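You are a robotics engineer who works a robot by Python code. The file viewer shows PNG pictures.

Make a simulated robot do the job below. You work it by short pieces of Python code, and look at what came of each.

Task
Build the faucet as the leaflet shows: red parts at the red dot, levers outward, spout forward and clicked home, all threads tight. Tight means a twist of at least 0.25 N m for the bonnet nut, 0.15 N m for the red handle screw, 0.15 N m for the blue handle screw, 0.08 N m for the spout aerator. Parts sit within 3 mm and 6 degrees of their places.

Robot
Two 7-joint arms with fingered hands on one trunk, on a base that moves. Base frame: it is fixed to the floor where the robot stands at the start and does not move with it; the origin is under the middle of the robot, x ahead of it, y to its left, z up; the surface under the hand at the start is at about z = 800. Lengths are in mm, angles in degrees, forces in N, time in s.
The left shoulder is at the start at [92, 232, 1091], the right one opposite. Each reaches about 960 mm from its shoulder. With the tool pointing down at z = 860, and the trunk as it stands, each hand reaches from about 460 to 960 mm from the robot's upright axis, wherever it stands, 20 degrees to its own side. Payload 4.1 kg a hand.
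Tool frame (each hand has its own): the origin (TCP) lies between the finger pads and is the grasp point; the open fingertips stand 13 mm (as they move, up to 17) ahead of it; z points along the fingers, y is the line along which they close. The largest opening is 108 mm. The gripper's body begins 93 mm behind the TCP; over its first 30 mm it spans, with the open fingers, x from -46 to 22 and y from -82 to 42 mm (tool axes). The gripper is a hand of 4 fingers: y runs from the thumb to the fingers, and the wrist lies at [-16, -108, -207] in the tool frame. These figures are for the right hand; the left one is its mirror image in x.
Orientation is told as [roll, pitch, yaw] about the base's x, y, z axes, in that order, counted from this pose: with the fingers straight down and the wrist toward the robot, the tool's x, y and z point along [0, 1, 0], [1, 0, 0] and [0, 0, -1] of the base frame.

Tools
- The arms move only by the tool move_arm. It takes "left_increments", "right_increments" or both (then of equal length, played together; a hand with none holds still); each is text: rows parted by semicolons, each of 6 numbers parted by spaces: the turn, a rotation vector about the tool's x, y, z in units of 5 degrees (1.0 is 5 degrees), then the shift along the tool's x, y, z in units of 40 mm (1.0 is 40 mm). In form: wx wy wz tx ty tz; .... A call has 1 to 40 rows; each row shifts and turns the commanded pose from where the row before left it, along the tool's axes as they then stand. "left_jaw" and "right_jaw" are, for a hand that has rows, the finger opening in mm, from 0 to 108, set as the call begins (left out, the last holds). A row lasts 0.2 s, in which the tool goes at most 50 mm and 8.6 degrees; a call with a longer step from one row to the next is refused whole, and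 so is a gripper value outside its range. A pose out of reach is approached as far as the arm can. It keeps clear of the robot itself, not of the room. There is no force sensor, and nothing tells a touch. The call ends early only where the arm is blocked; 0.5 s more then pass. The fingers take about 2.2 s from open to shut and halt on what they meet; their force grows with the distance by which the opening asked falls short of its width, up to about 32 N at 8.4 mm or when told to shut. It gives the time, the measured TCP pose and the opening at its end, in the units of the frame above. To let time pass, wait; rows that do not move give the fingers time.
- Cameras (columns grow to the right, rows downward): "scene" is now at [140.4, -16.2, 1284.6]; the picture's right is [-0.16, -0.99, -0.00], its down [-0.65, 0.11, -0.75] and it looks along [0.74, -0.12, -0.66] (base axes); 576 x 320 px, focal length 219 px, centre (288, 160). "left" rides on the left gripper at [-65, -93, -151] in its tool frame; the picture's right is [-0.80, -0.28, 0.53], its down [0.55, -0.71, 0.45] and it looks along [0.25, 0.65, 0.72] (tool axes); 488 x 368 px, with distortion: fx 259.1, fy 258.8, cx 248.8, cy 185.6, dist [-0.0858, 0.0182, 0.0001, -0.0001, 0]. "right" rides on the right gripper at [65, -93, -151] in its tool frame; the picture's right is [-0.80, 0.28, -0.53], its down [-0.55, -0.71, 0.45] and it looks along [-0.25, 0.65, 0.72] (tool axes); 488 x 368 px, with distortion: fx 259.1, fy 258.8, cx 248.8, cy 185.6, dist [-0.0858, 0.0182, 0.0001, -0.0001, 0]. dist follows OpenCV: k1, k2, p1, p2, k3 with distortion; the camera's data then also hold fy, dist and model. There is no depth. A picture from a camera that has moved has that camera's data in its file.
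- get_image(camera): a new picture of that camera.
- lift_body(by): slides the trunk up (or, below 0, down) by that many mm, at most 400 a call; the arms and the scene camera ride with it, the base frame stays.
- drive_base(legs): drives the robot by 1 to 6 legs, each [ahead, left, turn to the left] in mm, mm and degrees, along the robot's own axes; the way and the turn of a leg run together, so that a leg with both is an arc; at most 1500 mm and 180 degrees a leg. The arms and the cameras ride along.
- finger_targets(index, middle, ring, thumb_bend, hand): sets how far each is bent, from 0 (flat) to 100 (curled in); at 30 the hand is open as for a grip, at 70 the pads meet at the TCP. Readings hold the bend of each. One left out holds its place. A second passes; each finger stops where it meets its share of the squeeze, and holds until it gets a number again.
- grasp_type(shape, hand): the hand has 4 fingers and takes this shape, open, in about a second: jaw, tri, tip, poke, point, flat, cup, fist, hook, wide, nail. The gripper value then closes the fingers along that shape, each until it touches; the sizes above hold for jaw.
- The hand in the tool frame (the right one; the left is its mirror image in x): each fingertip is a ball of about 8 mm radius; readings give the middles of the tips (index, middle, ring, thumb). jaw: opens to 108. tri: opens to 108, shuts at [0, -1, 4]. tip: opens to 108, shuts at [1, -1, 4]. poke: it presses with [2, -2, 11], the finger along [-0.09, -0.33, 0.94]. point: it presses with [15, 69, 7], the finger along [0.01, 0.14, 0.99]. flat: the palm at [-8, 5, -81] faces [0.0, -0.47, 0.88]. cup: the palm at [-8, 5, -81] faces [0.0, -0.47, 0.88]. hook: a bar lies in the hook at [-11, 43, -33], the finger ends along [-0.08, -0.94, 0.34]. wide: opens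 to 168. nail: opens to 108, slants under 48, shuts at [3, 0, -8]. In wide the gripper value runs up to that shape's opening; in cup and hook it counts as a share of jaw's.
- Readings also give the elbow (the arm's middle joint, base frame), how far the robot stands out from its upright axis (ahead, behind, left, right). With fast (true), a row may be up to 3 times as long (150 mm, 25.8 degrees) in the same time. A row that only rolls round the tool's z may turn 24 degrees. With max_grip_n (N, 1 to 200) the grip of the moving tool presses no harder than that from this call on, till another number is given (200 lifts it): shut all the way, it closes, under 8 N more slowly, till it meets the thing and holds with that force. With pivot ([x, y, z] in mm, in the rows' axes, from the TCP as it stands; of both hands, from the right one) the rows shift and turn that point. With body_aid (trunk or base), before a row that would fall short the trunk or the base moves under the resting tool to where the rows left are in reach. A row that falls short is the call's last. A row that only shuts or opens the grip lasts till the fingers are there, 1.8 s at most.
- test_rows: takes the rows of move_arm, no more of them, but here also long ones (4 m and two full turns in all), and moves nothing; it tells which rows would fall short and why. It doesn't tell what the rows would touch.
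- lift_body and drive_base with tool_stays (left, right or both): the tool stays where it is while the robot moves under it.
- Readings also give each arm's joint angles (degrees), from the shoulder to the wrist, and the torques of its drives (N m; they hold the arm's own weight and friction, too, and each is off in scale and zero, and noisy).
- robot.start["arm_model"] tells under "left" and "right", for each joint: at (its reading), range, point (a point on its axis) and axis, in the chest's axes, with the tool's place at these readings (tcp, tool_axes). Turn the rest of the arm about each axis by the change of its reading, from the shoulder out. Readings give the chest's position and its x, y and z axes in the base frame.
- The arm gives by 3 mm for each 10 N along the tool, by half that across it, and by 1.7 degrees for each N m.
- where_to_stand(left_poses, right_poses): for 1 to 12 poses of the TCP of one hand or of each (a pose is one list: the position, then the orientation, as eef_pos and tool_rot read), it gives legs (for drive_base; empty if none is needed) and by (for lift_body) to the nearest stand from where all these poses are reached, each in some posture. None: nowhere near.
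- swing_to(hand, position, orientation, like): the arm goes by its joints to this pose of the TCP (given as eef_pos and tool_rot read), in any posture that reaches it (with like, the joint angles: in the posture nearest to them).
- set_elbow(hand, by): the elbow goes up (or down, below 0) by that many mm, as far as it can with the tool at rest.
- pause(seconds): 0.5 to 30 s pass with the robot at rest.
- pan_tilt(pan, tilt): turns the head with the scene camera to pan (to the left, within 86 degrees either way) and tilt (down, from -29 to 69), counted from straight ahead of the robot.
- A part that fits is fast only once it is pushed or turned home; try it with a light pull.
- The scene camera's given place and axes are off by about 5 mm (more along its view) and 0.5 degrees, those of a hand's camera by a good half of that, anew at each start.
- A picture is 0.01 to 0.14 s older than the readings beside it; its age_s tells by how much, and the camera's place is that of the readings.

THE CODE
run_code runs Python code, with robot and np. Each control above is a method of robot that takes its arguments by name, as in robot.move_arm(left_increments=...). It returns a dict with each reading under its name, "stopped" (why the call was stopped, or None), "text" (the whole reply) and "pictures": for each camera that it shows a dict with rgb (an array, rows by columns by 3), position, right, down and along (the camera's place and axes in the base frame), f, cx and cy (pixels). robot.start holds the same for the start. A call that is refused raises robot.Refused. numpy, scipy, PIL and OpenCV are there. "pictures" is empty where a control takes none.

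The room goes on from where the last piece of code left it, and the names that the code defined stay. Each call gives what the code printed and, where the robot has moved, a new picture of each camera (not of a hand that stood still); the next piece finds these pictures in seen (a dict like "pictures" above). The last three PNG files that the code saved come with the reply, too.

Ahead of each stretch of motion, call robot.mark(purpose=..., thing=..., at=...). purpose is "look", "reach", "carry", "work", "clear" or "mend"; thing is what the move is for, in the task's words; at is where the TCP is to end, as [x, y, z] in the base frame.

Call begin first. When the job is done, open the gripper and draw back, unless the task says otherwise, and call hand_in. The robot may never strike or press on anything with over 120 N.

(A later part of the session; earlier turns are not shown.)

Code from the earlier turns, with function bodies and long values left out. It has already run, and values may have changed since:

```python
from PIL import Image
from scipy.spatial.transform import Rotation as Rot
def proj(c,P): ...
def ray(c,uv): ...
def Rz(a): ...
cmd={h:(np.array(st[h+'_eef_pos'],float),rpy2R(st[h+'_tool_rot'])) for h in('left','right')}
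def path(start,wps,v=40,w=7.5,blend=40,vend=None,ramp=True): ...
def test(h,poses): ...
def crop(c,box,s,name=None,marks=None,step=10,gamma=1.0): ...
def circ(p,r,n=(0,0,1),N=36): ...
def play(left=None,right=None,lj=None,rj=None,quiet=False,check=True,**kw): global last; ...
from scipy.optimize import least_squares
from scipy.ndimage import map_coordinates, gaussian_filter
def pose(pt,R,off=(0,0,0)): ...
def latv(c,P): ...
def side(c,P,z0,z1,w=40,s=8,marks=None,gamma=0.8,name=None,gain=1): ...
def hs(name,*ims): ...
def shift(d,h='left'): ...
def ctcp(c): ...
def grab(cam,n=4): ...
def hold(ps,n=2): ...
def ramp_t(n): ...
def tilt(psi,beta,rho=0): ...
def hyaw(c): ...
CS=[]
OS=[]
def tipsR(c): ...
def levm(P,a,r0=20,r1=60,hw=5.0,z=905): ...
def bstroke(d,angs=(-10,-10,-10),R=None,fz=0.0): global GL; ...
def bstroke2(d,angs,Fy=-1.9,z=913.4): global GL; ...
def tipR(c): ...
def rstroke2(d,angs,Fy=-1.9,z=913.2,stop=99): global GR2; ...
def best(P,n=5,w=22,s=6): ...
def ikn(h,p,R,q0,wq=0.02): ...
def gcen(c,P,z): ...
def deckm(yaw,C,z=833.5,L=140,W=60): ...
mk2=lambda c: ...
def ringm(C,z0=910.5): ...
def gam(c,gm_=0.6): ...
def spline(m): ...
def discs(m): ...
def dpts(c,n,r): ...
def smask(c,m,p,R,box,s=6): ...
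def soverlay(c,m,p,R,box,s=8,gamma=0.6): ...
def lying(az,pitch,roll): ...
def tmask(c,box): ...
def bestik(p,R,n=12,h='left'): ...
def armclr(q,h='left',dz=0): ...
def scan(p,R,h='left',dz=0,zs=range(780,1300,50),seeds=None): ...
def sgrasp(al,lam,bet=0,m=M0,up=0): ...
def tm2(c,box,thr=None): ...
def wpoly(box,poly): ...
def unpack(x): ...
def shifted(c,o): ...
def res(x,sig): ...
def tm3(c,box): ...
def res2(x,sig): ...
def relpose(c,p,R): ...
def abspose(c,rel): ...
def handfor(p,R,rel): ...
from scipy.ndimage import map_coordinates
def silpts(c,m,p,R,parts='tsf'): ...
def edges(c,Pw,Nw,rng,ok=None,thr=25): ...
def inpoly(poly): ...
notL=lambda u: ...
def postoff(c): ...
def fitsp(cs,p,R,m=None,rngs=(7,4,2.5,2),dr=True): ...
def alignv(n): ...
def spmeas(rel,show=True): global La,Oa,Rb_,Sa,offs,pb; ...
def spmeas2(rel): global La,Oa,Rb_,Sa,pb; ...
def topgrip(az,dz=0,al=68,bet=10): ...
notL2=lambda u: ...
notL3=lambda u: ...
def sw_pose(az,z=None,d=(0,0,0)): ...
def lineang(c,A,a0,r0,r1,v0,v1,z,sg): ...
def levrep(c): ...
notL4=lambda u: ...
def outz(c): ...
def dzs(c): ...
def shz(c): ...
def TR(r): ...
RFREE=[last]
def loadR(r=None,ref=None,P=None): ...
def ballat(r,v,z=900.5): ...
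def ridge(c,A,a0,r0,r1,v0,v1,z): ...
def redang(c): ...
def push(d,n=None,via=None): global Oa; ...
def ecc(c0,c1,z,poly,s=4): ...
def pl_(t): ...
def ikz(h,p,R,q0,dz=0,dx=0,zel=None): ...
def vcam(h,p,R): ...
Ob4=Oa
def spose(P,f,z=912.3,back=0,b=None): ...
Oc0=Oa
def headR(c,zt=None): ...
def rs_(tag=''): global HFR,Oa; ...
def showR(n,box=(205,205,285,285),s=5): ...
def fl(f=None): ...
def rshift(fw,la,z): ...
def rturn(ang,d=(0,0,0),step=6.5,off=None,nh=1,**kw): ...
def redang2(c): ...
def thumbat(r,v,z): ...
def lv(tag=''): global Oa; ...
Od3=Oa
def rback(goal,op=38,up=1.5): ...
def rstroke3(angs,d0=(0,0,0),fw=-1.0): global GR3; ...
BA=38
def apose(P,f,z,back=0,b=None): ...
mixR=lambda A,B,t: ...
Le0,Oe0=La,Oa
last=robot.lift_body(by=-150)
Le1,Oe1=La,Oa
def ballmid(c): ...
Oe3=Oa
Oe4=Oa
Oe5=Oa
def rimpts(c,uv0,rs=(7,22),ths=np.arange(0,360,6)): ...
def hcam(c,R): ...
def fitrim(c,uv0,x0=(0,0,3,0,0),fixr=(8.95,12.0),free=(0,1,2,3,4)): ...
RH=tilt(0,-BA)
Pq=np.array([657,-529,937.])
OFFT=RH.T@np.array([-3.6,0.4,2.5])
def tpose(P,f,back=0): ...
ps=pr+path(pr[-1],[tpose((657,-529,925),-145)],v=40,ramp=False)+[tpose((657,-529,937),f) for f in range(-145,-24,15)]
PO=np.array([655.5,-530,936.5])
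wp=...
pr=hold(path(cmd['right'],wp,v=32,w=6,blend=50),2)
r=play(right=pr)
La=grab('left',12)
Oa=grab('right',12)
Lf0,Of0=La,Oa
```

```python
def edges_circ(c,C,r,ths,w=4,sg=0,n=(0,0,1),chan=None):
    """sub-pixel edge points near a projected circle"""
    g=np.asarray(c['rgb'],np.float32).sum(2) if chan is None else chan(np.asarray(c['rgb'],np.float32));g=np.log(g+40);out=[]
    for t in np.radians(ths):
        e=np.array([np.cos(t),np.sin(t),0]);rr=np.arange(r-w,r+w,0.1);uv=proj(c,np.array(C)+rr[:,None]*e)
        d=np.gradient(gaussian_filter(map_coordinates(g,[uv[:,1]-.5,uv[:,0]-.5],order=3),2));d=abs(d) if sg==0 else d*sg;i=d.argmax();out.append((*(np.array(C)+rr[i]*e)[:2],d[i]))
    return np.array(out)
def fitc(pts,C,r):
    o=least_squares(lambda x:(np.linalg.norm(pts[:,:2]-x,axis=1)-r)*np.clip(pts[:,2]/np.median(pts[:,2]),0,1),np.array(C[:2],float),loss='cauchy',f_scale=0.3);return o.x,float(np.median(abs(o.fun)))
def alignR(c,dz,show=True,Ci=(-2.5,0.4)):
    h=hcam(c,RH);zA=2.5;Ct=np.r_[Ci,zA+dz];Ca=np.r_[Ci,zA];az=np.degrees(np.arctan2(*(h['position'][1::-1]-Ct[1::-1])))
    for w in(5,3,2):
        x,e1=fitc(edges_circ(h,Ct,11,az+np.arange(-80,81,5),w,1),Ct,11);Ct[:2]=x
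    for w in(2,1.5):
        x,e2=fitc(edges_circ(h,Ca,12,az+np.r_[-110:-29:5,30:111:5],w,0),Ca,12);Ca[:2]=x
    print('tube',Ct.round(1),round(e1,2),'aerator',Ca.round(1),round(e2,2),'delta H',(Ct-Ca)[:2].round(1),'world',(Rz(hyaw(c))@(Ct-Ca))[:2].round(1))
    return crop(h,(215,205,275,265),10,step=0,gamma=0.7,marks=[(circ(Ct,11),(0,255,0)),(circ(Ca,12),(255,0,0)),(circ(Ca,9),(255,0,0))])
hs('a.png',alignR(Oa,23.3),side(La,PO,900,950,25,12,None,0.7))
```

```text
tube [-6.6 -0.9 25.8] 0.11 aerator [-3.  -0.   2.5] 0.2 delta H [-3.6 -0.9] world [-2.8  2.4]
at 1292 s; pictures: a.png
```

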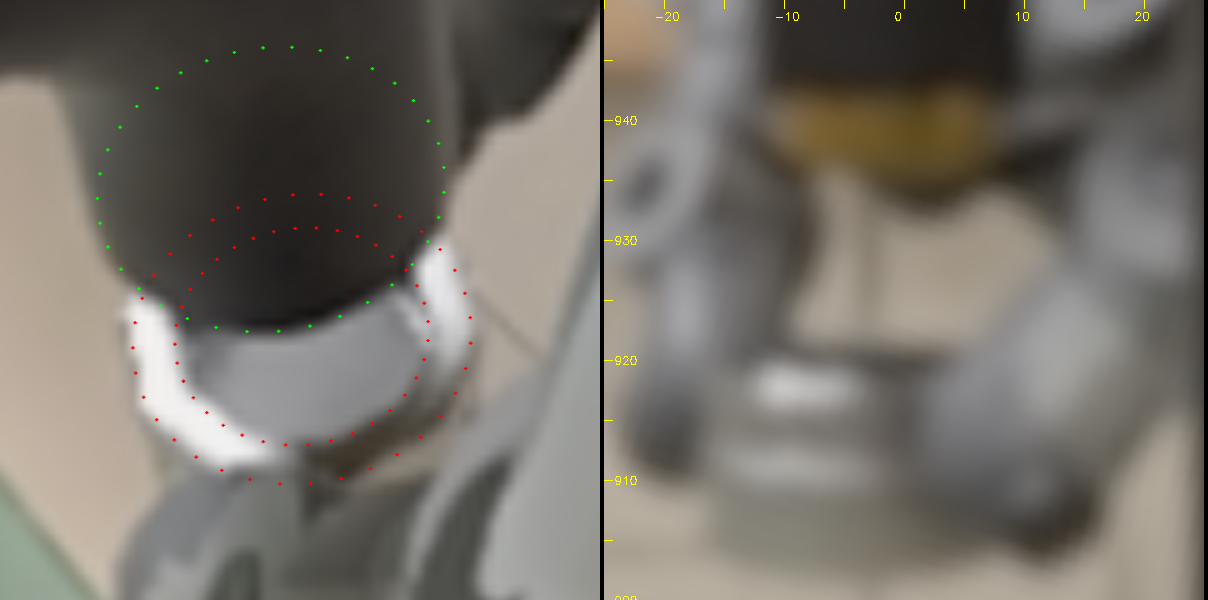

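```python
def al(dz,z0=910,z1=955):
    global La,Oa
    La=grab('left',12);Oa=grab('right',12);OS.append(Oa);CS.append(La)
    hs('a.png',alignR(Oa,dz),side(La,PO,z0,z1,25,13,None,0.7));print(np.array(last['right_fingertips'])[[0,3]].tolist(),loadR().round(1))
t=shift((-2.8,2.4,12),'right');robot.mark(purpose='carry',thing='spout aerator',at=t[0].round().tolist())
r=play(right=hold(path(cmd['right'],[t],v=5),1));RFREE.append(r);al(11.3)
```

```text
right t 1293.5 pos [ 657.  -530.6  930.1] rot [37.9, 0.3, -55.0] err [ 2.56  0.18 -2.9 ] [0.19 0.25 0.  ] open 22.0 q [  39   32  -25  127   10 -111  106] 
tube [-3.8 -1.  13.8] 0.11 aerator [-2.7  0.1  2.5] 0.2 delta H [-1.1 -1.1] world [-1.6  0.3]
[[0.6, 15.2, 3.6], [-2.0, -21.2, 1.9]] [-0.  0. -0. -0.  0. -0.]
at 1294 s; pictures: scene, right, a.png
```

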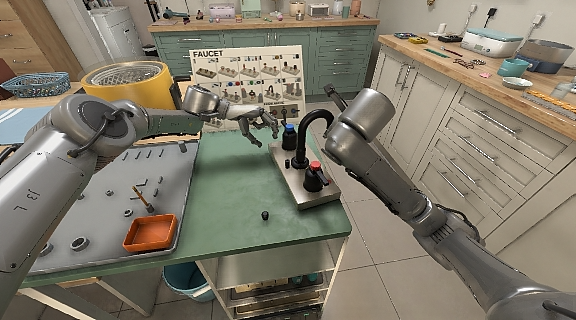

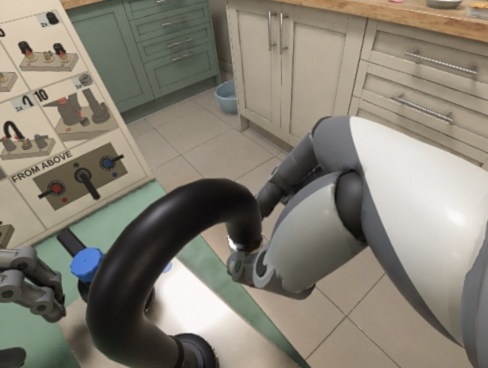

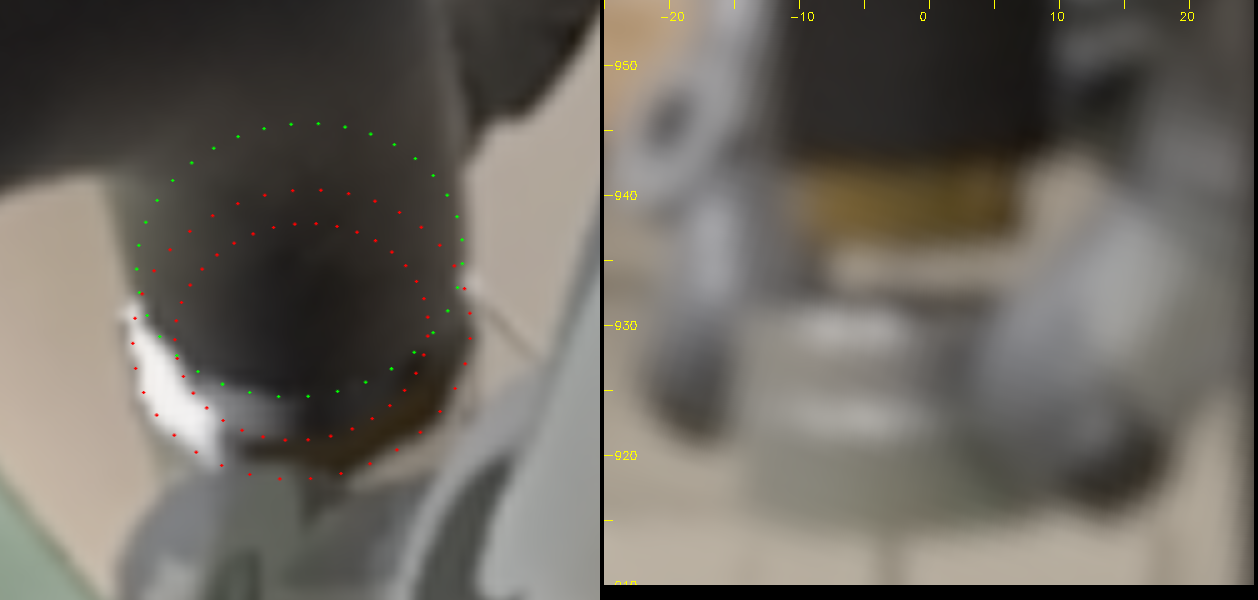

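```python
t=shift((-1.6,0.3,7),'right');robot.mark(purpose='carry',thing='spout aerator',at=t[0].round().tolist())
r=play(right=hold([shift((-1.3,0.2,1.5),'right'),shift((-1.6,0.3,3.5),'right'),shift((-1.6,0.3,5.5),'right'),t],1));al(4.5)
```

```text
right t 1294.6 pos [ 655.4 -530.2  937.9] rot [37.9, 0.3, -55.0] err [ 2.56  0.28 -2.1 ] [0.19 0.25 0.  ] open 22.5 q [  40   33  -24  128   11 -112  107] 
tube [-4.9 -1.3  7. ] 0.28 aerator [-1.6  0.6  2.5] 0.3 delta H [-3.3 -1.9] world [-3.4  1.6]
[[0.6, 15.2, 3.6], [-2.0, -21.2, 1.9]] [-1.  -0.6 -0.   0.1 -0.   0. ]
at 1295 s; pictures: scene, right, a.png
```

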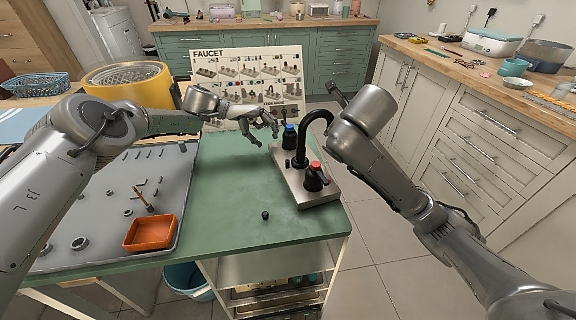

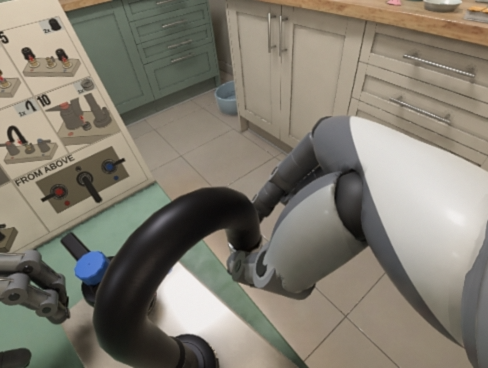

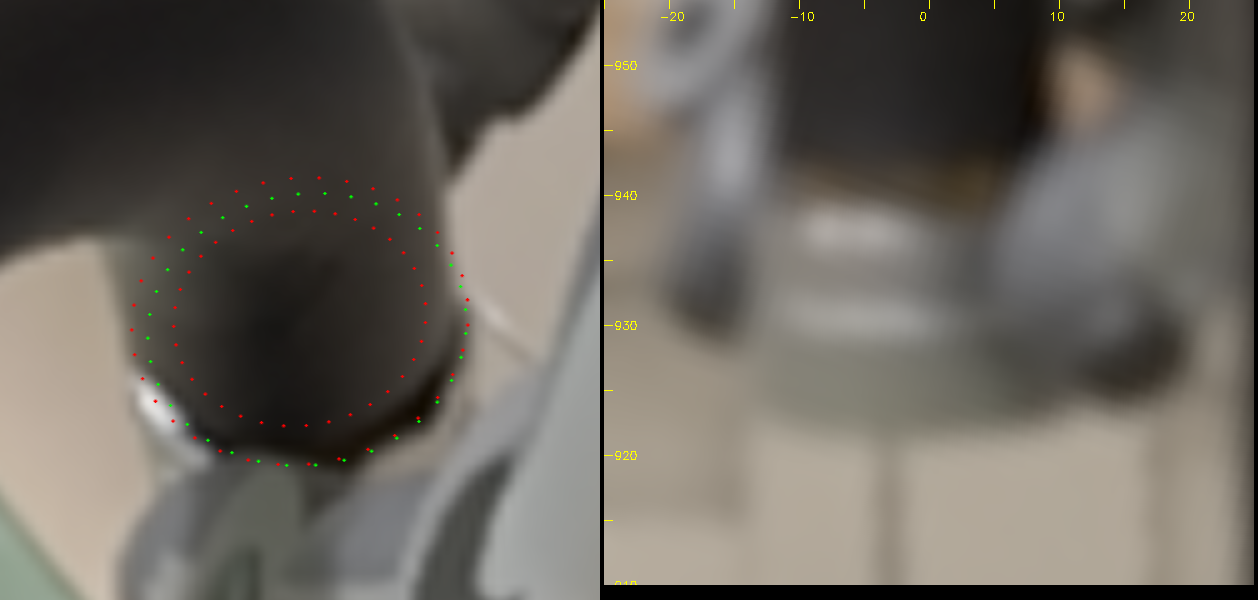

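```python
def aeb(c):
    """height of the aerator's lower edge and its left flank in the left picture"""
    e,d=latv(c,PO);g=np.asarray(c['rgb'],np.float32).sum(2);zs=np.arange(912,934,0.1);o=[]
    for u in(-8,-6,0,2):
        uv=proj(c,np.array([PO[0],PO[1],0])+u*e+zs[:,None]*np.array([0,0,1.]));dd=-np.gradient(gaussian_filter(map_coordinates(g,[uv[:,1]-.5,uv[:,0]-.5],order=3),3));o.append(round(zs[dd.argmax()],1))
    return o
LFIX={k:La[k].copy() for k in('position','right','down','along')}
def al2(n=3,tag=''):
    global La,Oa
    La=grab('left',12);La.update(LFIX);Oa=grab('right',6);OS.append(Oa);CS.append(La)
    print(tag,'phi %.0f'%(hyaw(Oa)-90),'bottom',aeb(La),'pos',last['right_eef_pos'],'open',last['right_opening'],np.array(last['right_fingertips'])[[0,3]].tolist(),loadR().round(1),np.round(last['right_joint angles']).astype(int))
    hs('a.png',*[side(c,PO,912,955,22,8,None,0.7) for c in CS[-n:]]);hs('b.png',*[crop(c,(205,195,285,275),4.4,step=0,gamma=0.7) for c in OS[-n:]])
print(aeb(CS[-2]),aeb(CS[-1]));RFREE.append(last)
t=shift((0,0,2),'right');robot.mark(purpose='work',thing='spout aerator',at=t[0].round().tolist())
r=play(right=hold([t],1));al2()
```

```text
[np.float64(931.3), np.float64(930.9), np.float64(913.7), np.float64(913.8)] [np.float64(921.6), np.float64(931.8), np.float64(921.2), np.float64(921.4)]
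right t 1295.5 pos [ 653.8 -531.5  939.2] rot [37.9, 0.3, -55.0] err [ 0.96 -1.02 -2.8 ] [0.19 0.25 0.  ] open 18.5 q [  40   33  -24  128   11 -113  107] 
 phi -145 bottom [np.float64(933.0), np.float64(933.0), np.float64(922.6), np.float64(922.6)] pos [653.8, -531.5, 939.2] open 18.5 [[0.6, 14.6, 5.2], [-1.4, -19.6, 3.0]] [-1.7 -0.7  0.6 -0.  -0.  -0. ] [  40   33  -24  128   11 -113  107]
at 1295 s; pictures: scene, right, a.png, b.png
```

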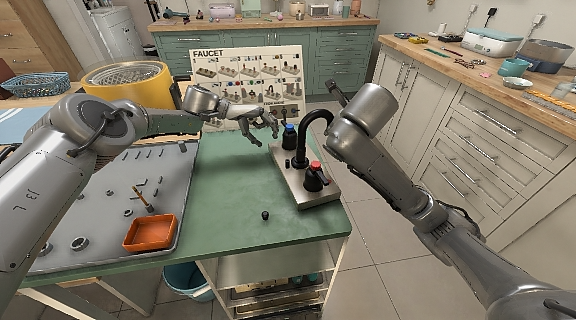

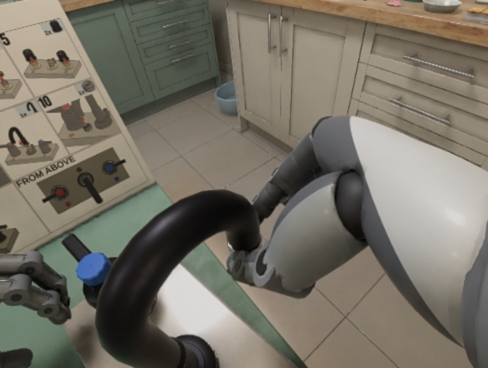

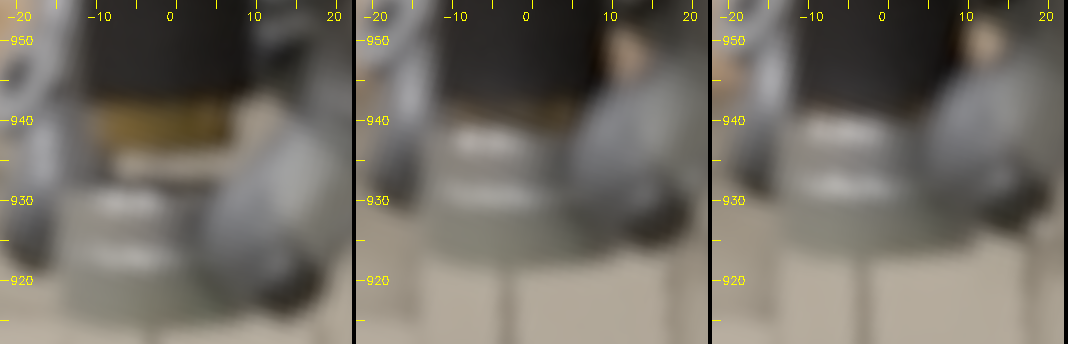

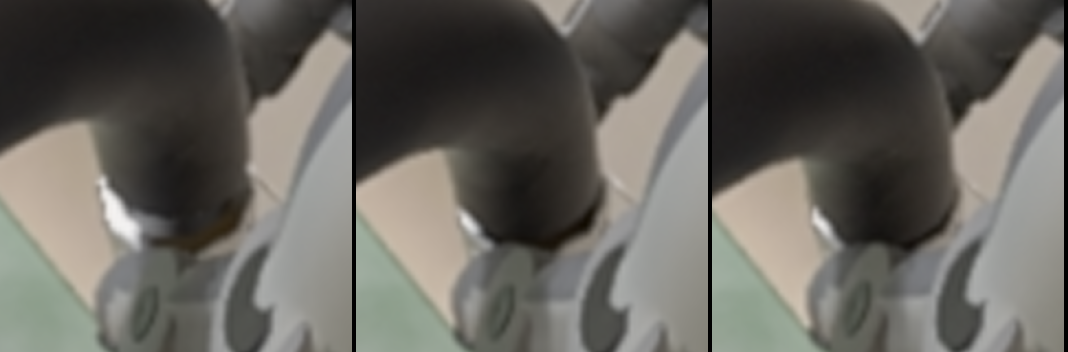

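```python
def tubeu(c,z=(950,958)):
    e,d=latv(c,PO);g=np.log(np.asarray(c['rgb'],np.float32).sum(2)+40);us=np.arange(-20,0,0.1);o=[]
    for zz in np.arange(985,992,2.):
        uv=proj(c,np.array([PO[0],PO[1],zz])+us[:,None]*e);dd=-np.gradient(gaussian_filter(map_coordinates(g,[uv[:,1]-.5,uv[:,0]-.5],order=3),3));o.append(us[dd.argmax()])
    return round(float(np.mean(o)),1)
OFFX=RH.T@np.array([-2.5,0.2,-2.0])
L0=dict(Lf0);L0.update(LFIX);print(tubeu(L0),tubeu(La))
robot.mark(purpose='work',thing='spout aerator',at=cmd['right'][0].round().tolist())
play(right=[shift((0,0,1.5),'right')],quiet=True) if False else None
rturn(24,(0,0,1.6),off=OFFX);al2(2,'+24');print(tubeu(La))
rturn(24,(0,0,0),off=OFFX);al2(3,'+48');print(tubeu(La))
```

```text
-7.9 -7.5
+24 phi -121 bottom [np.float64(933.3), np.float64(933.3), np.float64(922.9), np.float64(922.8)] pos [654.9, -530.8, 940.3] open 18.0 [[-0.5, 16.1, 6.0], [-1.2, -18.3, 2.7]] [-3.9  1.1  0.9  0.  -0.1  0. ] [ 35  39 -15 128  31 -96  89]
-6.7
+48 phi -97 bottom [np.float64(933.3), np.float64(933.2), np.float64(922.9), np.float64(922.8)] pos [655.9, -530.9, 939.7] open 17.8 [[-0.5, 16.1, 6.0], [-1.2, -18.3, 2.7]] [-2.2  2.9  0.4 -0.1 -0.1 -0.1] [ 35  43  -8 121  55 -84  65]
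-6.2
at 1298 s; pictures: scene, right, a.png, b.png
```

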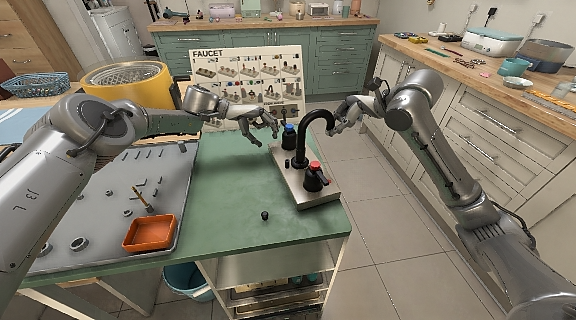

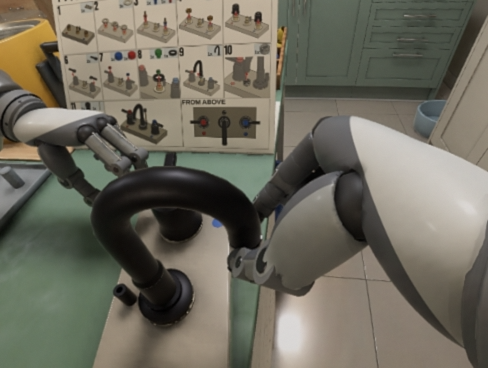

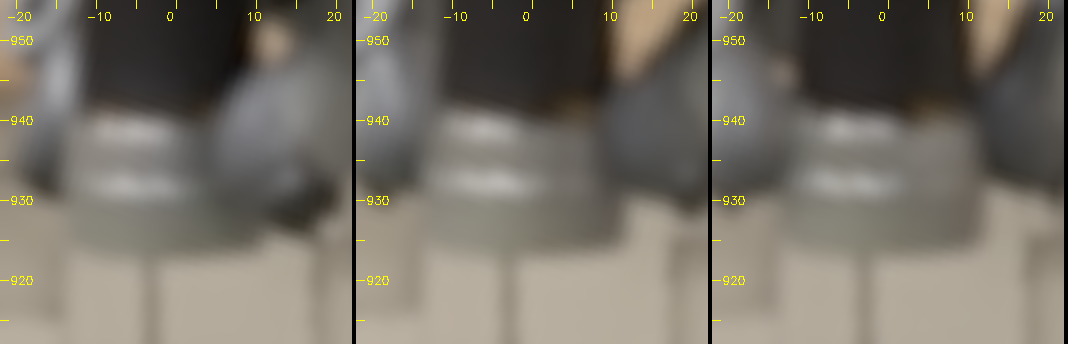

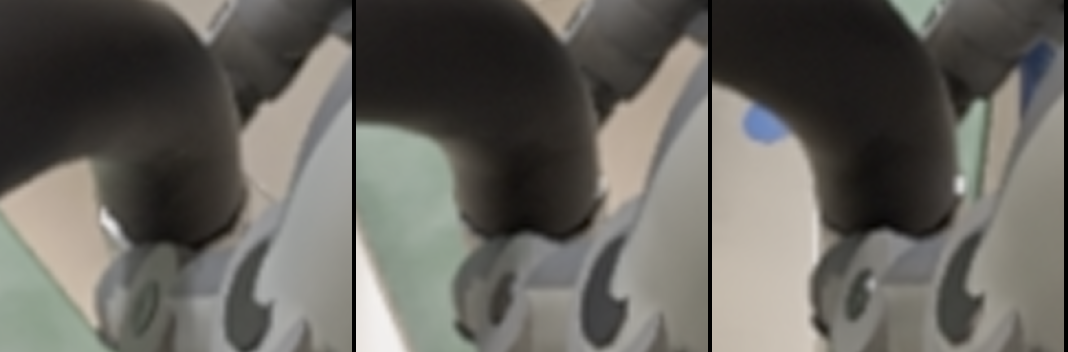

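```python
rturn(30,(1.0,-0.3,0.3),off=OFFX);al2(2,'+78');print(tubeu(La))
rturn(28,(np.clip((tubeu(La)+7.9)*0.6,-1,1),0,0),off=OFFX);al2(3,'+106');print(tubeu(La),last['right_elbow'])
```

```text
+78 phi -67 bottom [np.float64(933.2), np.float64(933.3), np.float64(922.9), np.float64(923.0)] pos [656.2, -529.0, 940.9] open 19.2 [[-0.5, 16.1, 6.0], [-1.0, -17.9, 1.4]] [-3.9  2.   1.  -0.  -0.1 -0.2] [ 42  45  -6 104  84 -85  32]
-7.1
+106 phi -39 bottom [np.float64(927.1), np.float64(923.2), np.float64(923.2), np.float64(923.2)] pos [658.2, -527.3, 941.7] open 19.1 [[-0.4, 15.9, 3.9], [-1.3, -18.7, 3.0]] [-4.7  0.7 -0.   0.1 -0.  -0.3] [  54   42   -9   82  100 -100    4]
-6.8 [388.7, -741.6, 947.6]
at 1301 s; pictures: scene, right, a.png, b.png
```

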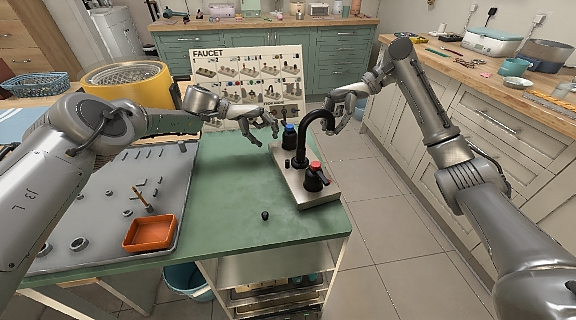

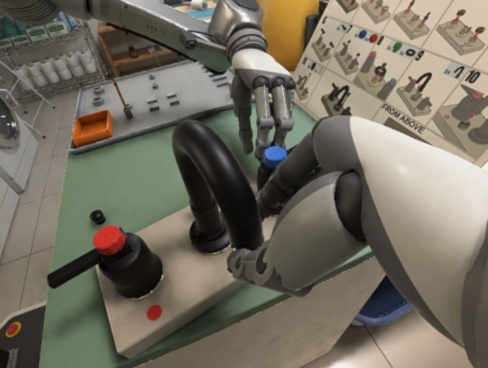

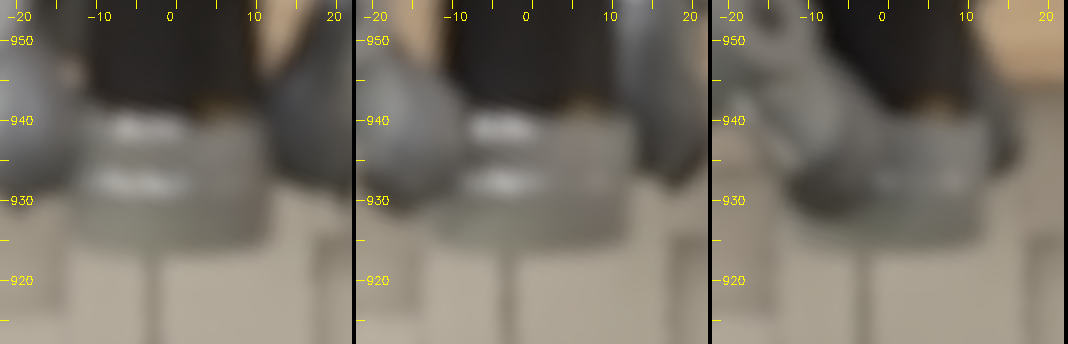

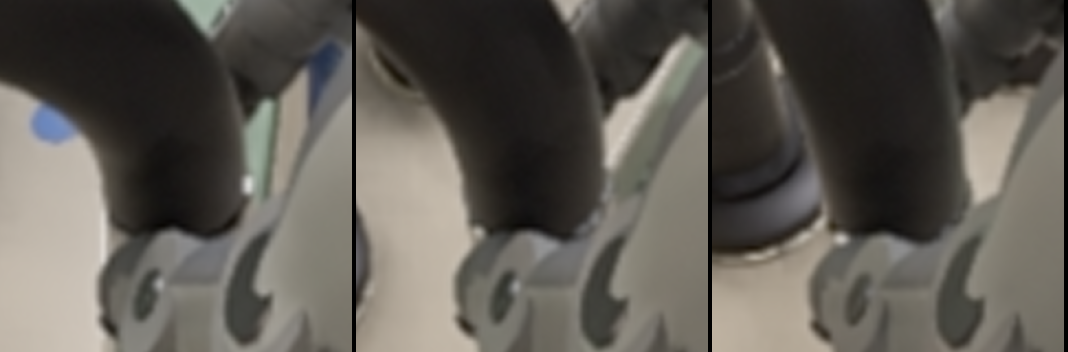

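```python
RFREE.append(last);GE=cmd['right']
t=shift((0,0,-4.5),'right');robot.mark(purpose='work',thing='spout aerator',at=t[0].round().tolist())
r=play(right=hold(path(cmd['right'],[t],v=2.5,ramp=False),1));al2(2,'pull');print(tubeu(La))
```

```text
right t 1302.3 pos [ 657.8 -527.4  939.9] rot [38.4, -0.2, 51.0] err [ 3.02 -0.6   0.5 ] [0.41 0.18 0.  ] open 19.9 q [  53   41   -9   82  100 -100    4] 
pull phi -39 bottom [np.float64(925.9), np.float64(925.8), np.float64(923.0), np.float64(923.0)] pos [657.8, -527.4, 939.9] open 19.9 [[-0.4, 14.3, 3.8], [-1.3, -18.7, 3.0]] [ 0.6  0.4 -7.6 -0.2  0.1  0.3] [  53   41   -9   82  100 -100    4]
-7.3
at 1302 s; pictures: scene, a.png, b.png
```

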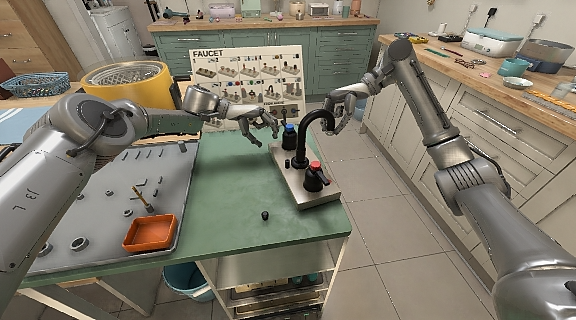

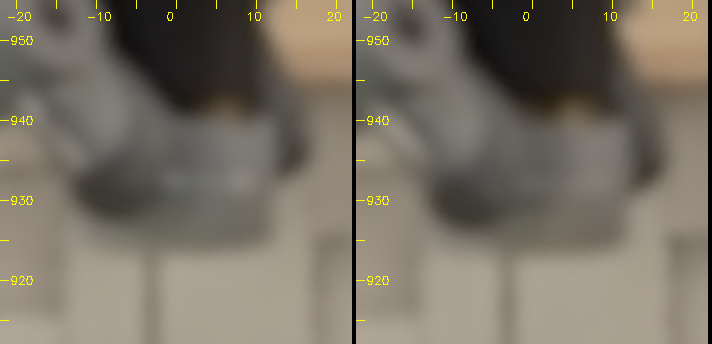

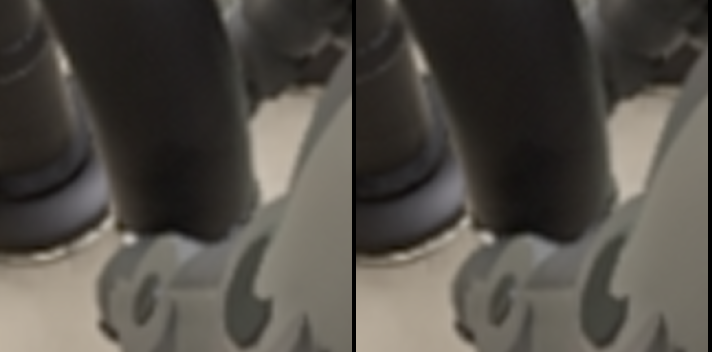

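```python
t=shift((0,0,-2.5),'right');robot.mark(purpose='work',thing='spout aerator',at=t[0].round().tolist())
r=play(right=hold([t],1));al2(3,'pull');print(tubeu(La))
```

```text
right t 1303.2 pos [ 656.9 -527.   939.7] rot [38.4, -0.2, 51.0] err [ 2.12 -0.2   2.8 ] [0.41 0.18 0.  ] open 20.6 q [  53   41   -9   82  100 -100    4] 
pull phi -39 bottom [np.float64(924.5), np.float64(923.6), np.float64(922.8), np.float64(922.8)] pos [656.9, -527.0, 939.7] open 20.6 [[-0.4, 14.3, 3.8], [-0.5, -18.9, 1.5]] [  1.2  -0.5 -11.8  -0.1   0.1   0.3] [  53   41   -9   82  100 -100    4]
-7.5
at 1303 s; pictures: scene, a.png, b.png
```

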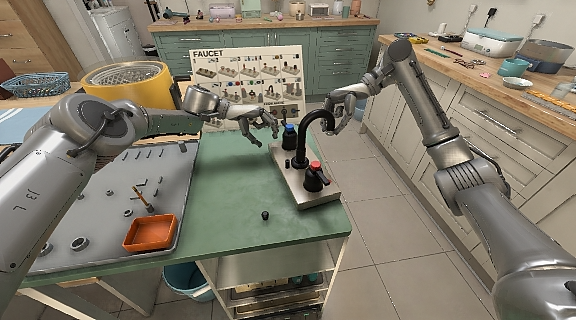

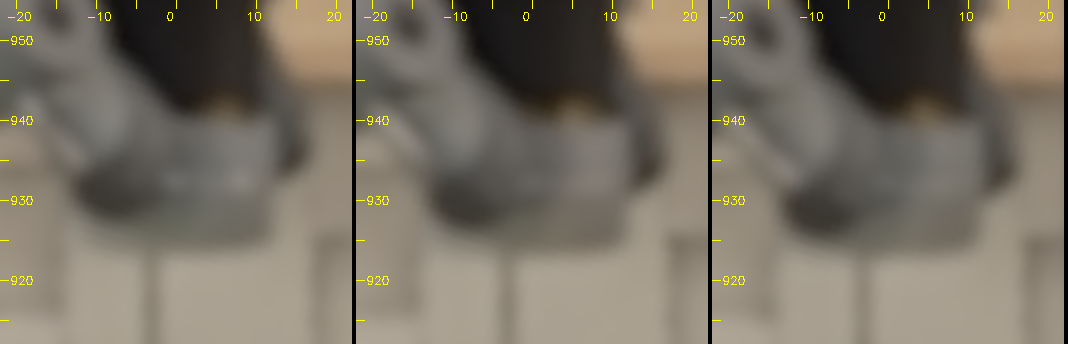

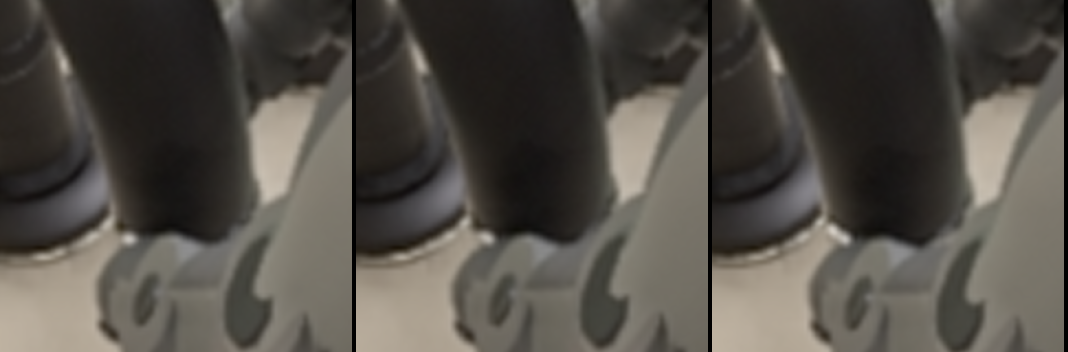

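```python
def aback(goal,op=40,off=None):
    off=OFFX if off is None else off
    s=cmd['right'];rv=Rot.from_matrix(goal[1]@s[1].T).as_rotvec();ang=np.degrees(np.linalg.norm(rv))
    Ws=s[0]+s[1]@off;Wg=goal[0]+goal[1]@off
    ps=[s,s,s]+[pose(Ws+(Wg-Ws)*k,Rot.from_rotvec(rv*k).as_matrix()@s[1],off) for k in ramp_t(int(np.ceil(ang/8.2))+1)]
    r=play(right=hold(ps,1),rj=op,quiet=True);RFREE.append(r)
WE=GE[0]+GE[1]@OFFX;print(WE)
AS=pose(WE+[-0.8,0.3,-5.5],tilt(-55,-BA),OFFX);print(AS[0])
robot.mark(purpose='work',thing='spout aerator',at=AS[0].round().tolist())
cmd['right']=cmd['right']
play(right=[shift((0,0,2),'right')],quiet=True) if False else None
aback(AS);al2(1,'open');print(tubeu(La));AP=[La]
hs('a.png',side(La,PO,912,955,28,11,None,0.7),crop(Oa,(200,190,290,280),5,step=10,gamma=0.7,marks=[tipsR(Oa)[[0,3]]]))
```

```text
[ 653.05 -528.62  941.9 ]
[ 653.52 -530.48  938.4 ]
open phi -145 bottom [np.float64(933.3), np.float64(933.1), np.float64(922.9), np.float64(922.9)] pos [655.4, -530.3, 937.4] open 41.7 [[0.3, 27.8, 3.9], [-2.2, -28.4, 2.9]] [-0.  0. -0. -0.  0. -0.] [  40   34  -25  128   11 -112  108]
-7.9
at 1308 s; pictures: scene, right, b.png, a.png
```

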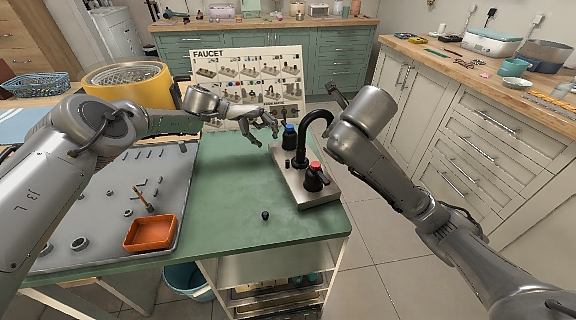

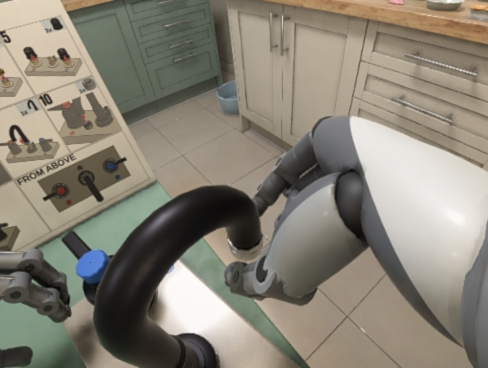

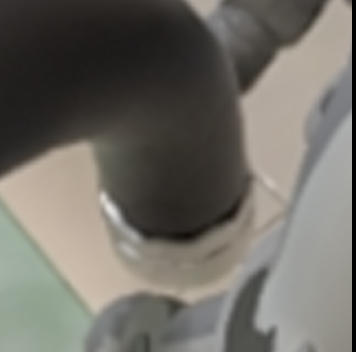

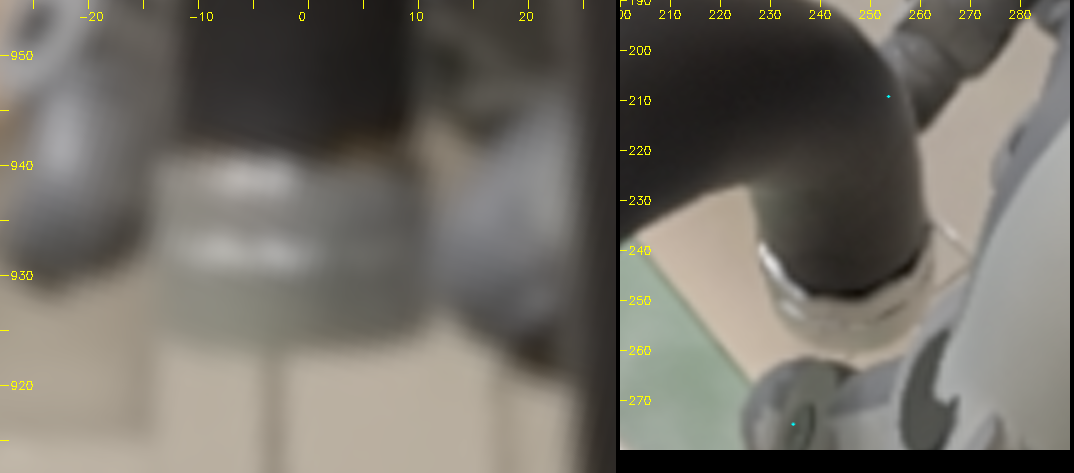

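```python
def astroke(angs,force=18,dxy=(0.8,-0.3)):
    play(right=hold([cmd['right']],1),rj=0,max_grip_n=force,quiet=True);al2(1,'grip')
    for a in angs:
        k=a/110;rturn(a,(dxy[0]*k+np.clip((tubeu(La)+7.9)*0.4,-.7,.7),dxy[1]*k,0.4*k),off=OFFX,step=7);al2(1,str(a));print('    tube',tubeu(La))
        if abs(tubeu(La)+7.9)>3.5 or last['right_opening']<12:break
    n=len(angs)+1;hs('a.png',*[side(c,PO,915,950,20,9,None,0.7) for c in CS[-n:]]);hs('b.png',*[crop(c,(215,215,275,275),6,step=0,gamma=0.7) for c in OS[-n:]])
robot.mark(purpose='work',thing='spout aerator',at=cmd['right'][0].round().tolist())
astroke([56,56])
```

```text
grip phi -145 bottom [np.float64(933.3), np.float64(933.1), np.float64(922.9), np.float64(922.9)] pos [655.4, -531.4, 936.6] open 20.8 [[0.1, 15.9, 4.8], [-1.1, -18.6, 3.2]] [-0.9  0.1  1.2  0.1  0.   0.1] [  40   34  -25  128   11 -112  108]
56 phi -89 bottom [np.float64(933.4), np.float64(933.3), np.float64(923.0), np.float64(923.2)] pos [658.0, -529.4, 935.0] open 19.7 [[0.1, 15.9, 4.8], [-1.1, -18.6, 3.2]] [-1.   5.1  2.1 -0.1 -0.2 -0.3] [ 36  46  -8 117  64 -80  57]
    tube -7.1
56 phi -33 bottom [np.float64(922.7), np.float64(922.4), np.float64(923.4), np.float64(923.5)] pos [657.5, -527.6, 935.6] open 19.2 [[0.1, 15.9, 4.8], [-1.1, -18.6, 3.2]] [-3.7  1.6  0.7 -0.2 -0.1 -0.3] [  57   42  -13   76  104 -102   -3]
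    tube -7.2
at 1314 s; pictures: scene, right, a.png, b.png
```

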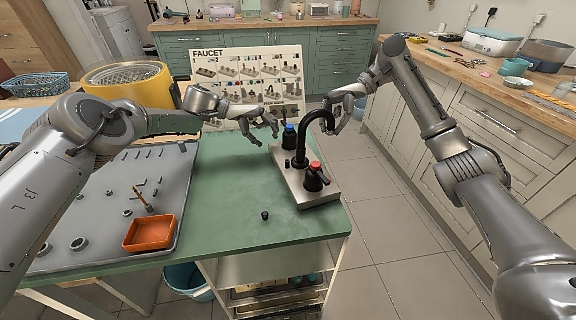

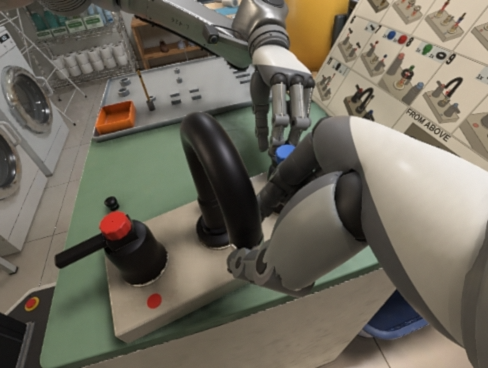

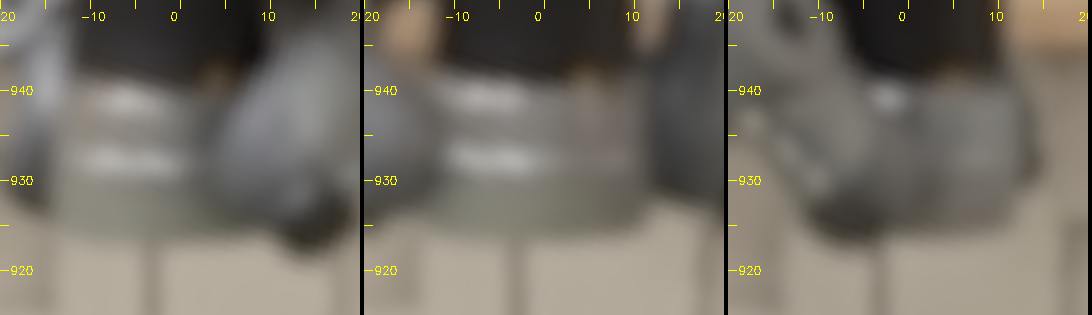

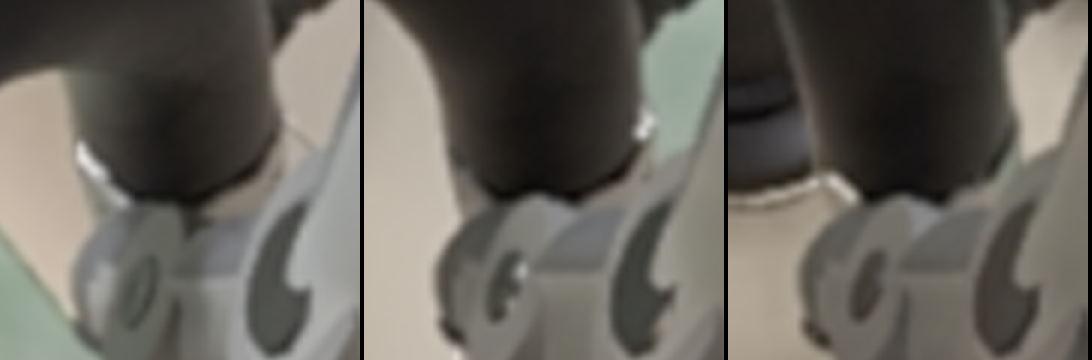

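```python
def aeb(c):
    e,d=latv(c,PO);g=np.asarray(c['rgb'],np.float32).sum(2);zs=np.arange(918,929,0.05);o=[]
    for u in(-0.5,0.5,1.5,2.5,3.5,4.5):
        uv=proj(c,np.array([PO[0],PO[1],0])+u*e+zs[:,None]*np.array([0,0,1.]));dd=-np.gradient(gaussian_filter(map_coordinates(g,[uv[:,1]-.5,uv[:,0]-.5],order=3),6));w=np.clip(dd-0.4*dd.max(),0,None);o.append((w*zs).sum()/w.sum())
    return round(float(np.mean(o)),2)
APO=[OS[-4]]
def acycle(angs,dz=0.4,**kw):
    global AS
    AS=(AS[0]+[0,0,dz],AS[1]);aback(AS);al2(1,'open');AP.append(La);APO.append(Oa);print('    tube',tubeu(La),'heights',[aeb(c) for c in AP])
    if angs: astroke(angs,**kw)
    Image.fromarray(np.vstack([np.hstack([side(c,PO,915,950,17,8,None,0.7) for c in AP[-5:]]),np.hstack([crop(c,(220,228,270,265),5.44,step=0,gamma=0.7) for c in APO[-5:]])])).save('c.png')
robot.mark(purpose='work',thing='spout aerator',at=AS[0].round().tolist())
acycle([56,56],dz=0.9)
```

```text
open phi -145 bottom 923.3 pos [656.5, -530.1, 936.2] open 41.3 [[0.2, 28.3, 3.3], [-2.4, -28.5, 3.0]] [-0.  0. -0. -0.  0. -0.] [  41   38  -28  128   14 -111  113]
    tube -8.0 heights [922.95, 923.3]
grip phi -145 bottom 923.55 pos [656.1, -529.9, 936.0] open 18.9 [[-0.2, 14.8, 3.9], [-1.0, -19.3, 2.7]] [ 1.   0.7  1.3  0.  -0.1  0.1] [  41   38  -28  128   14 -111  113]
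56 phi -89 bottom 923.47 pos [658.4, -529.8, 935.7] open 18.0 [[0.3, 15.0, 4.0], [-1.0, -19.3, 2.7]] [ 0.4  3.2  1.6 -0.1 -0.1 -0.2] [ 36  50 -12 117  66 -75  59]
    tube -7.0
56 phi -33 bottom 923.81 pos [657.0, -525.8, 938.3] open 18.8 [[0.4, 13.9, 3.8], [-1.0, -20.8, 3.1]] [-0.7  1.4  1.   0.1  0.  -0.3] [  57   43  -15   76  106 -100   -3]
    tube -7.3
at 1327 s; pictures: scene, a.png, b.png, c.png
```

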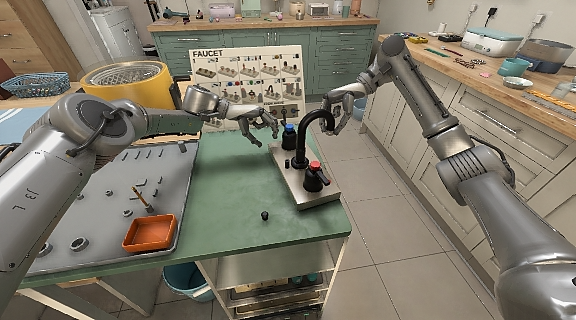

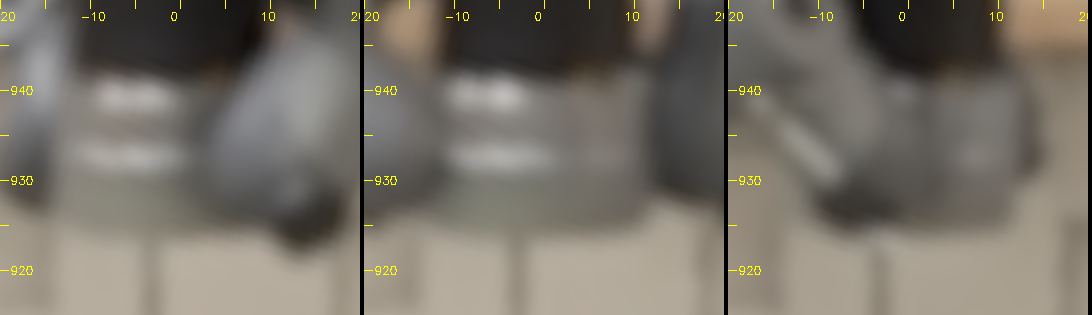

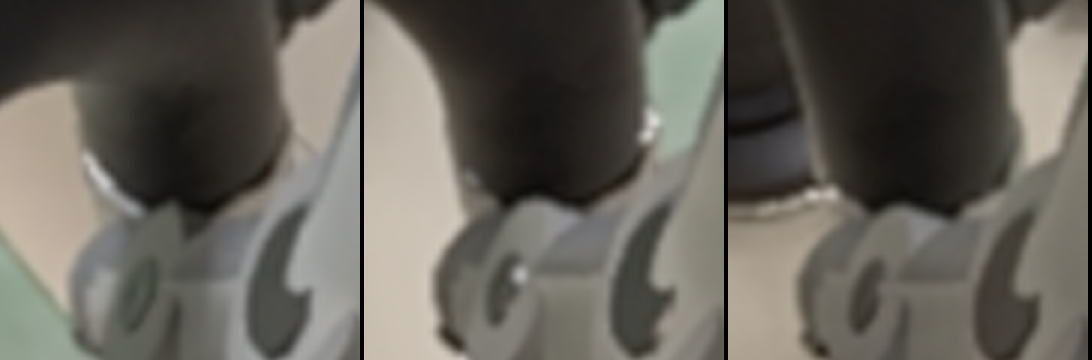

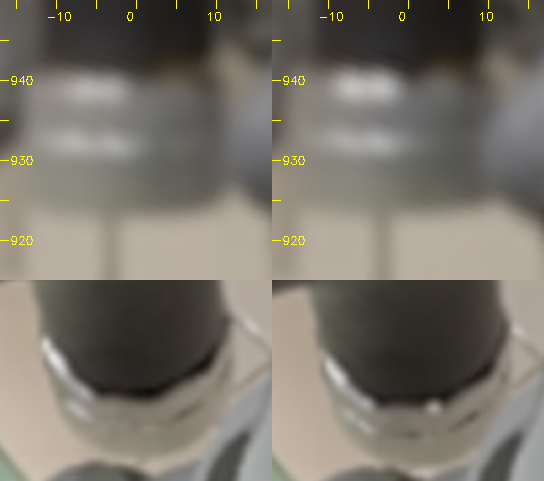

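```python
robot.mark(purpose='work',thing='spout aerator',at=AS[0].round().tolist())
acycle([56,56],dz=0.6)
```

```text
open phi -145 bottom 923.67 pos [658.3, -530.2, 938.5] open 41.4 [[0.9, 27.8, 3.4], [-2.5, -29.2, 2.8]] [-0.  0. -0. -0.  0. -0.] [  42   40  -30  128   17 -110  116]
    tube -7.9 heights [922.95, 923.3, 923.67]
grip phi -145 bottom 923.67 pos [656.9, -529.4, 939.5] open 18.4 [[2.0, 14.2, 4.5], [-0.8, -20.3, 2.7]] [-1.7 -1.  -1.9 -0.  -0.  -0.1] [  42   40  -30  128   17 -110  116]
56 phi -89 bottom 923.64 pos [657.3, -527.4, 938.9] open 18.8 [[0.7, 14.6, 4.1], [-0.6, -19.7, 2.9]] [ 1.8 -2.9 -5.8 -0.  -0.  -0.1] [ 38  53 -15 117  68 -72  61]
    tube -7.6
56 phi -33 bottom 923.36 pos [655.7, -525.8, 938.9] open 18.8 [[0.7, 14.6, 4.1], [-0.6, -19.7, 2.9]] [ 5.5 -1.9 -4.4 -0.2 -0.  -0.2] [ 58  45 -18  76 108 -99  -4]
    tube -7.9
at 1338 s; pictures: scene, a.png, b.png, c.png
```

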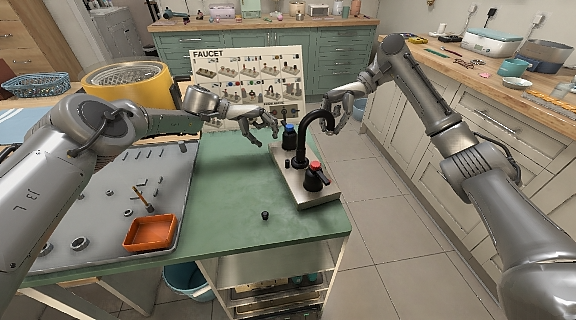

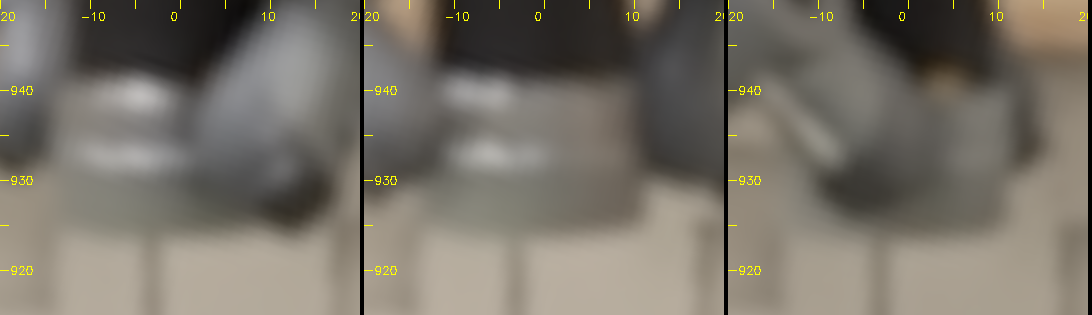

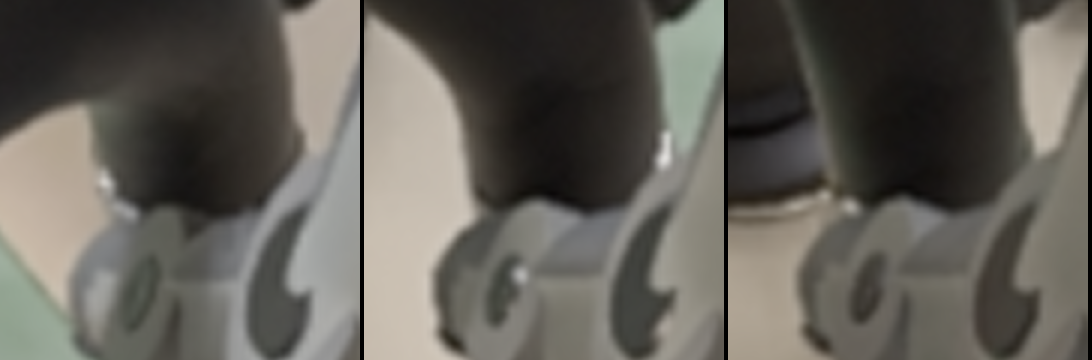

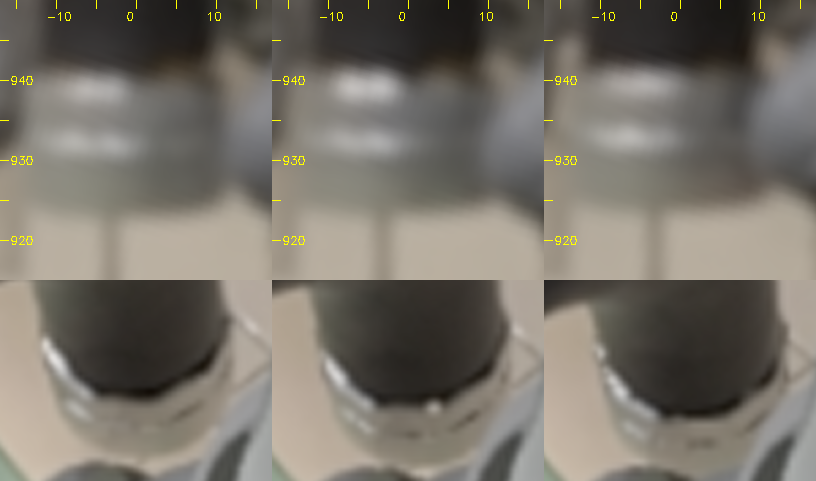

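```python
AS=(AS[0]+[-1.4,-1.0,0],AS[1])
robot.mark(purpose='work',thing='spout aerator',at=AS[0].round().tolist())
acycle([],dz=-0.3)
```

```text
open phi -145 bottom 923.76 pos [656.1, -531.8, 939.0] open 42.4 [[-0.5, 27.6, 4.0], [-2.7, -28.9, 3.5]] [-0.  0. -0. -0.  0. -0.] [  43   44  -33  129   19 -109  119]
    tube -7.7 heights [922.95, 923.3, 923.67, 923.76]
at 1343 s; pictures: scene, right, a.png, b.png, c.png
```

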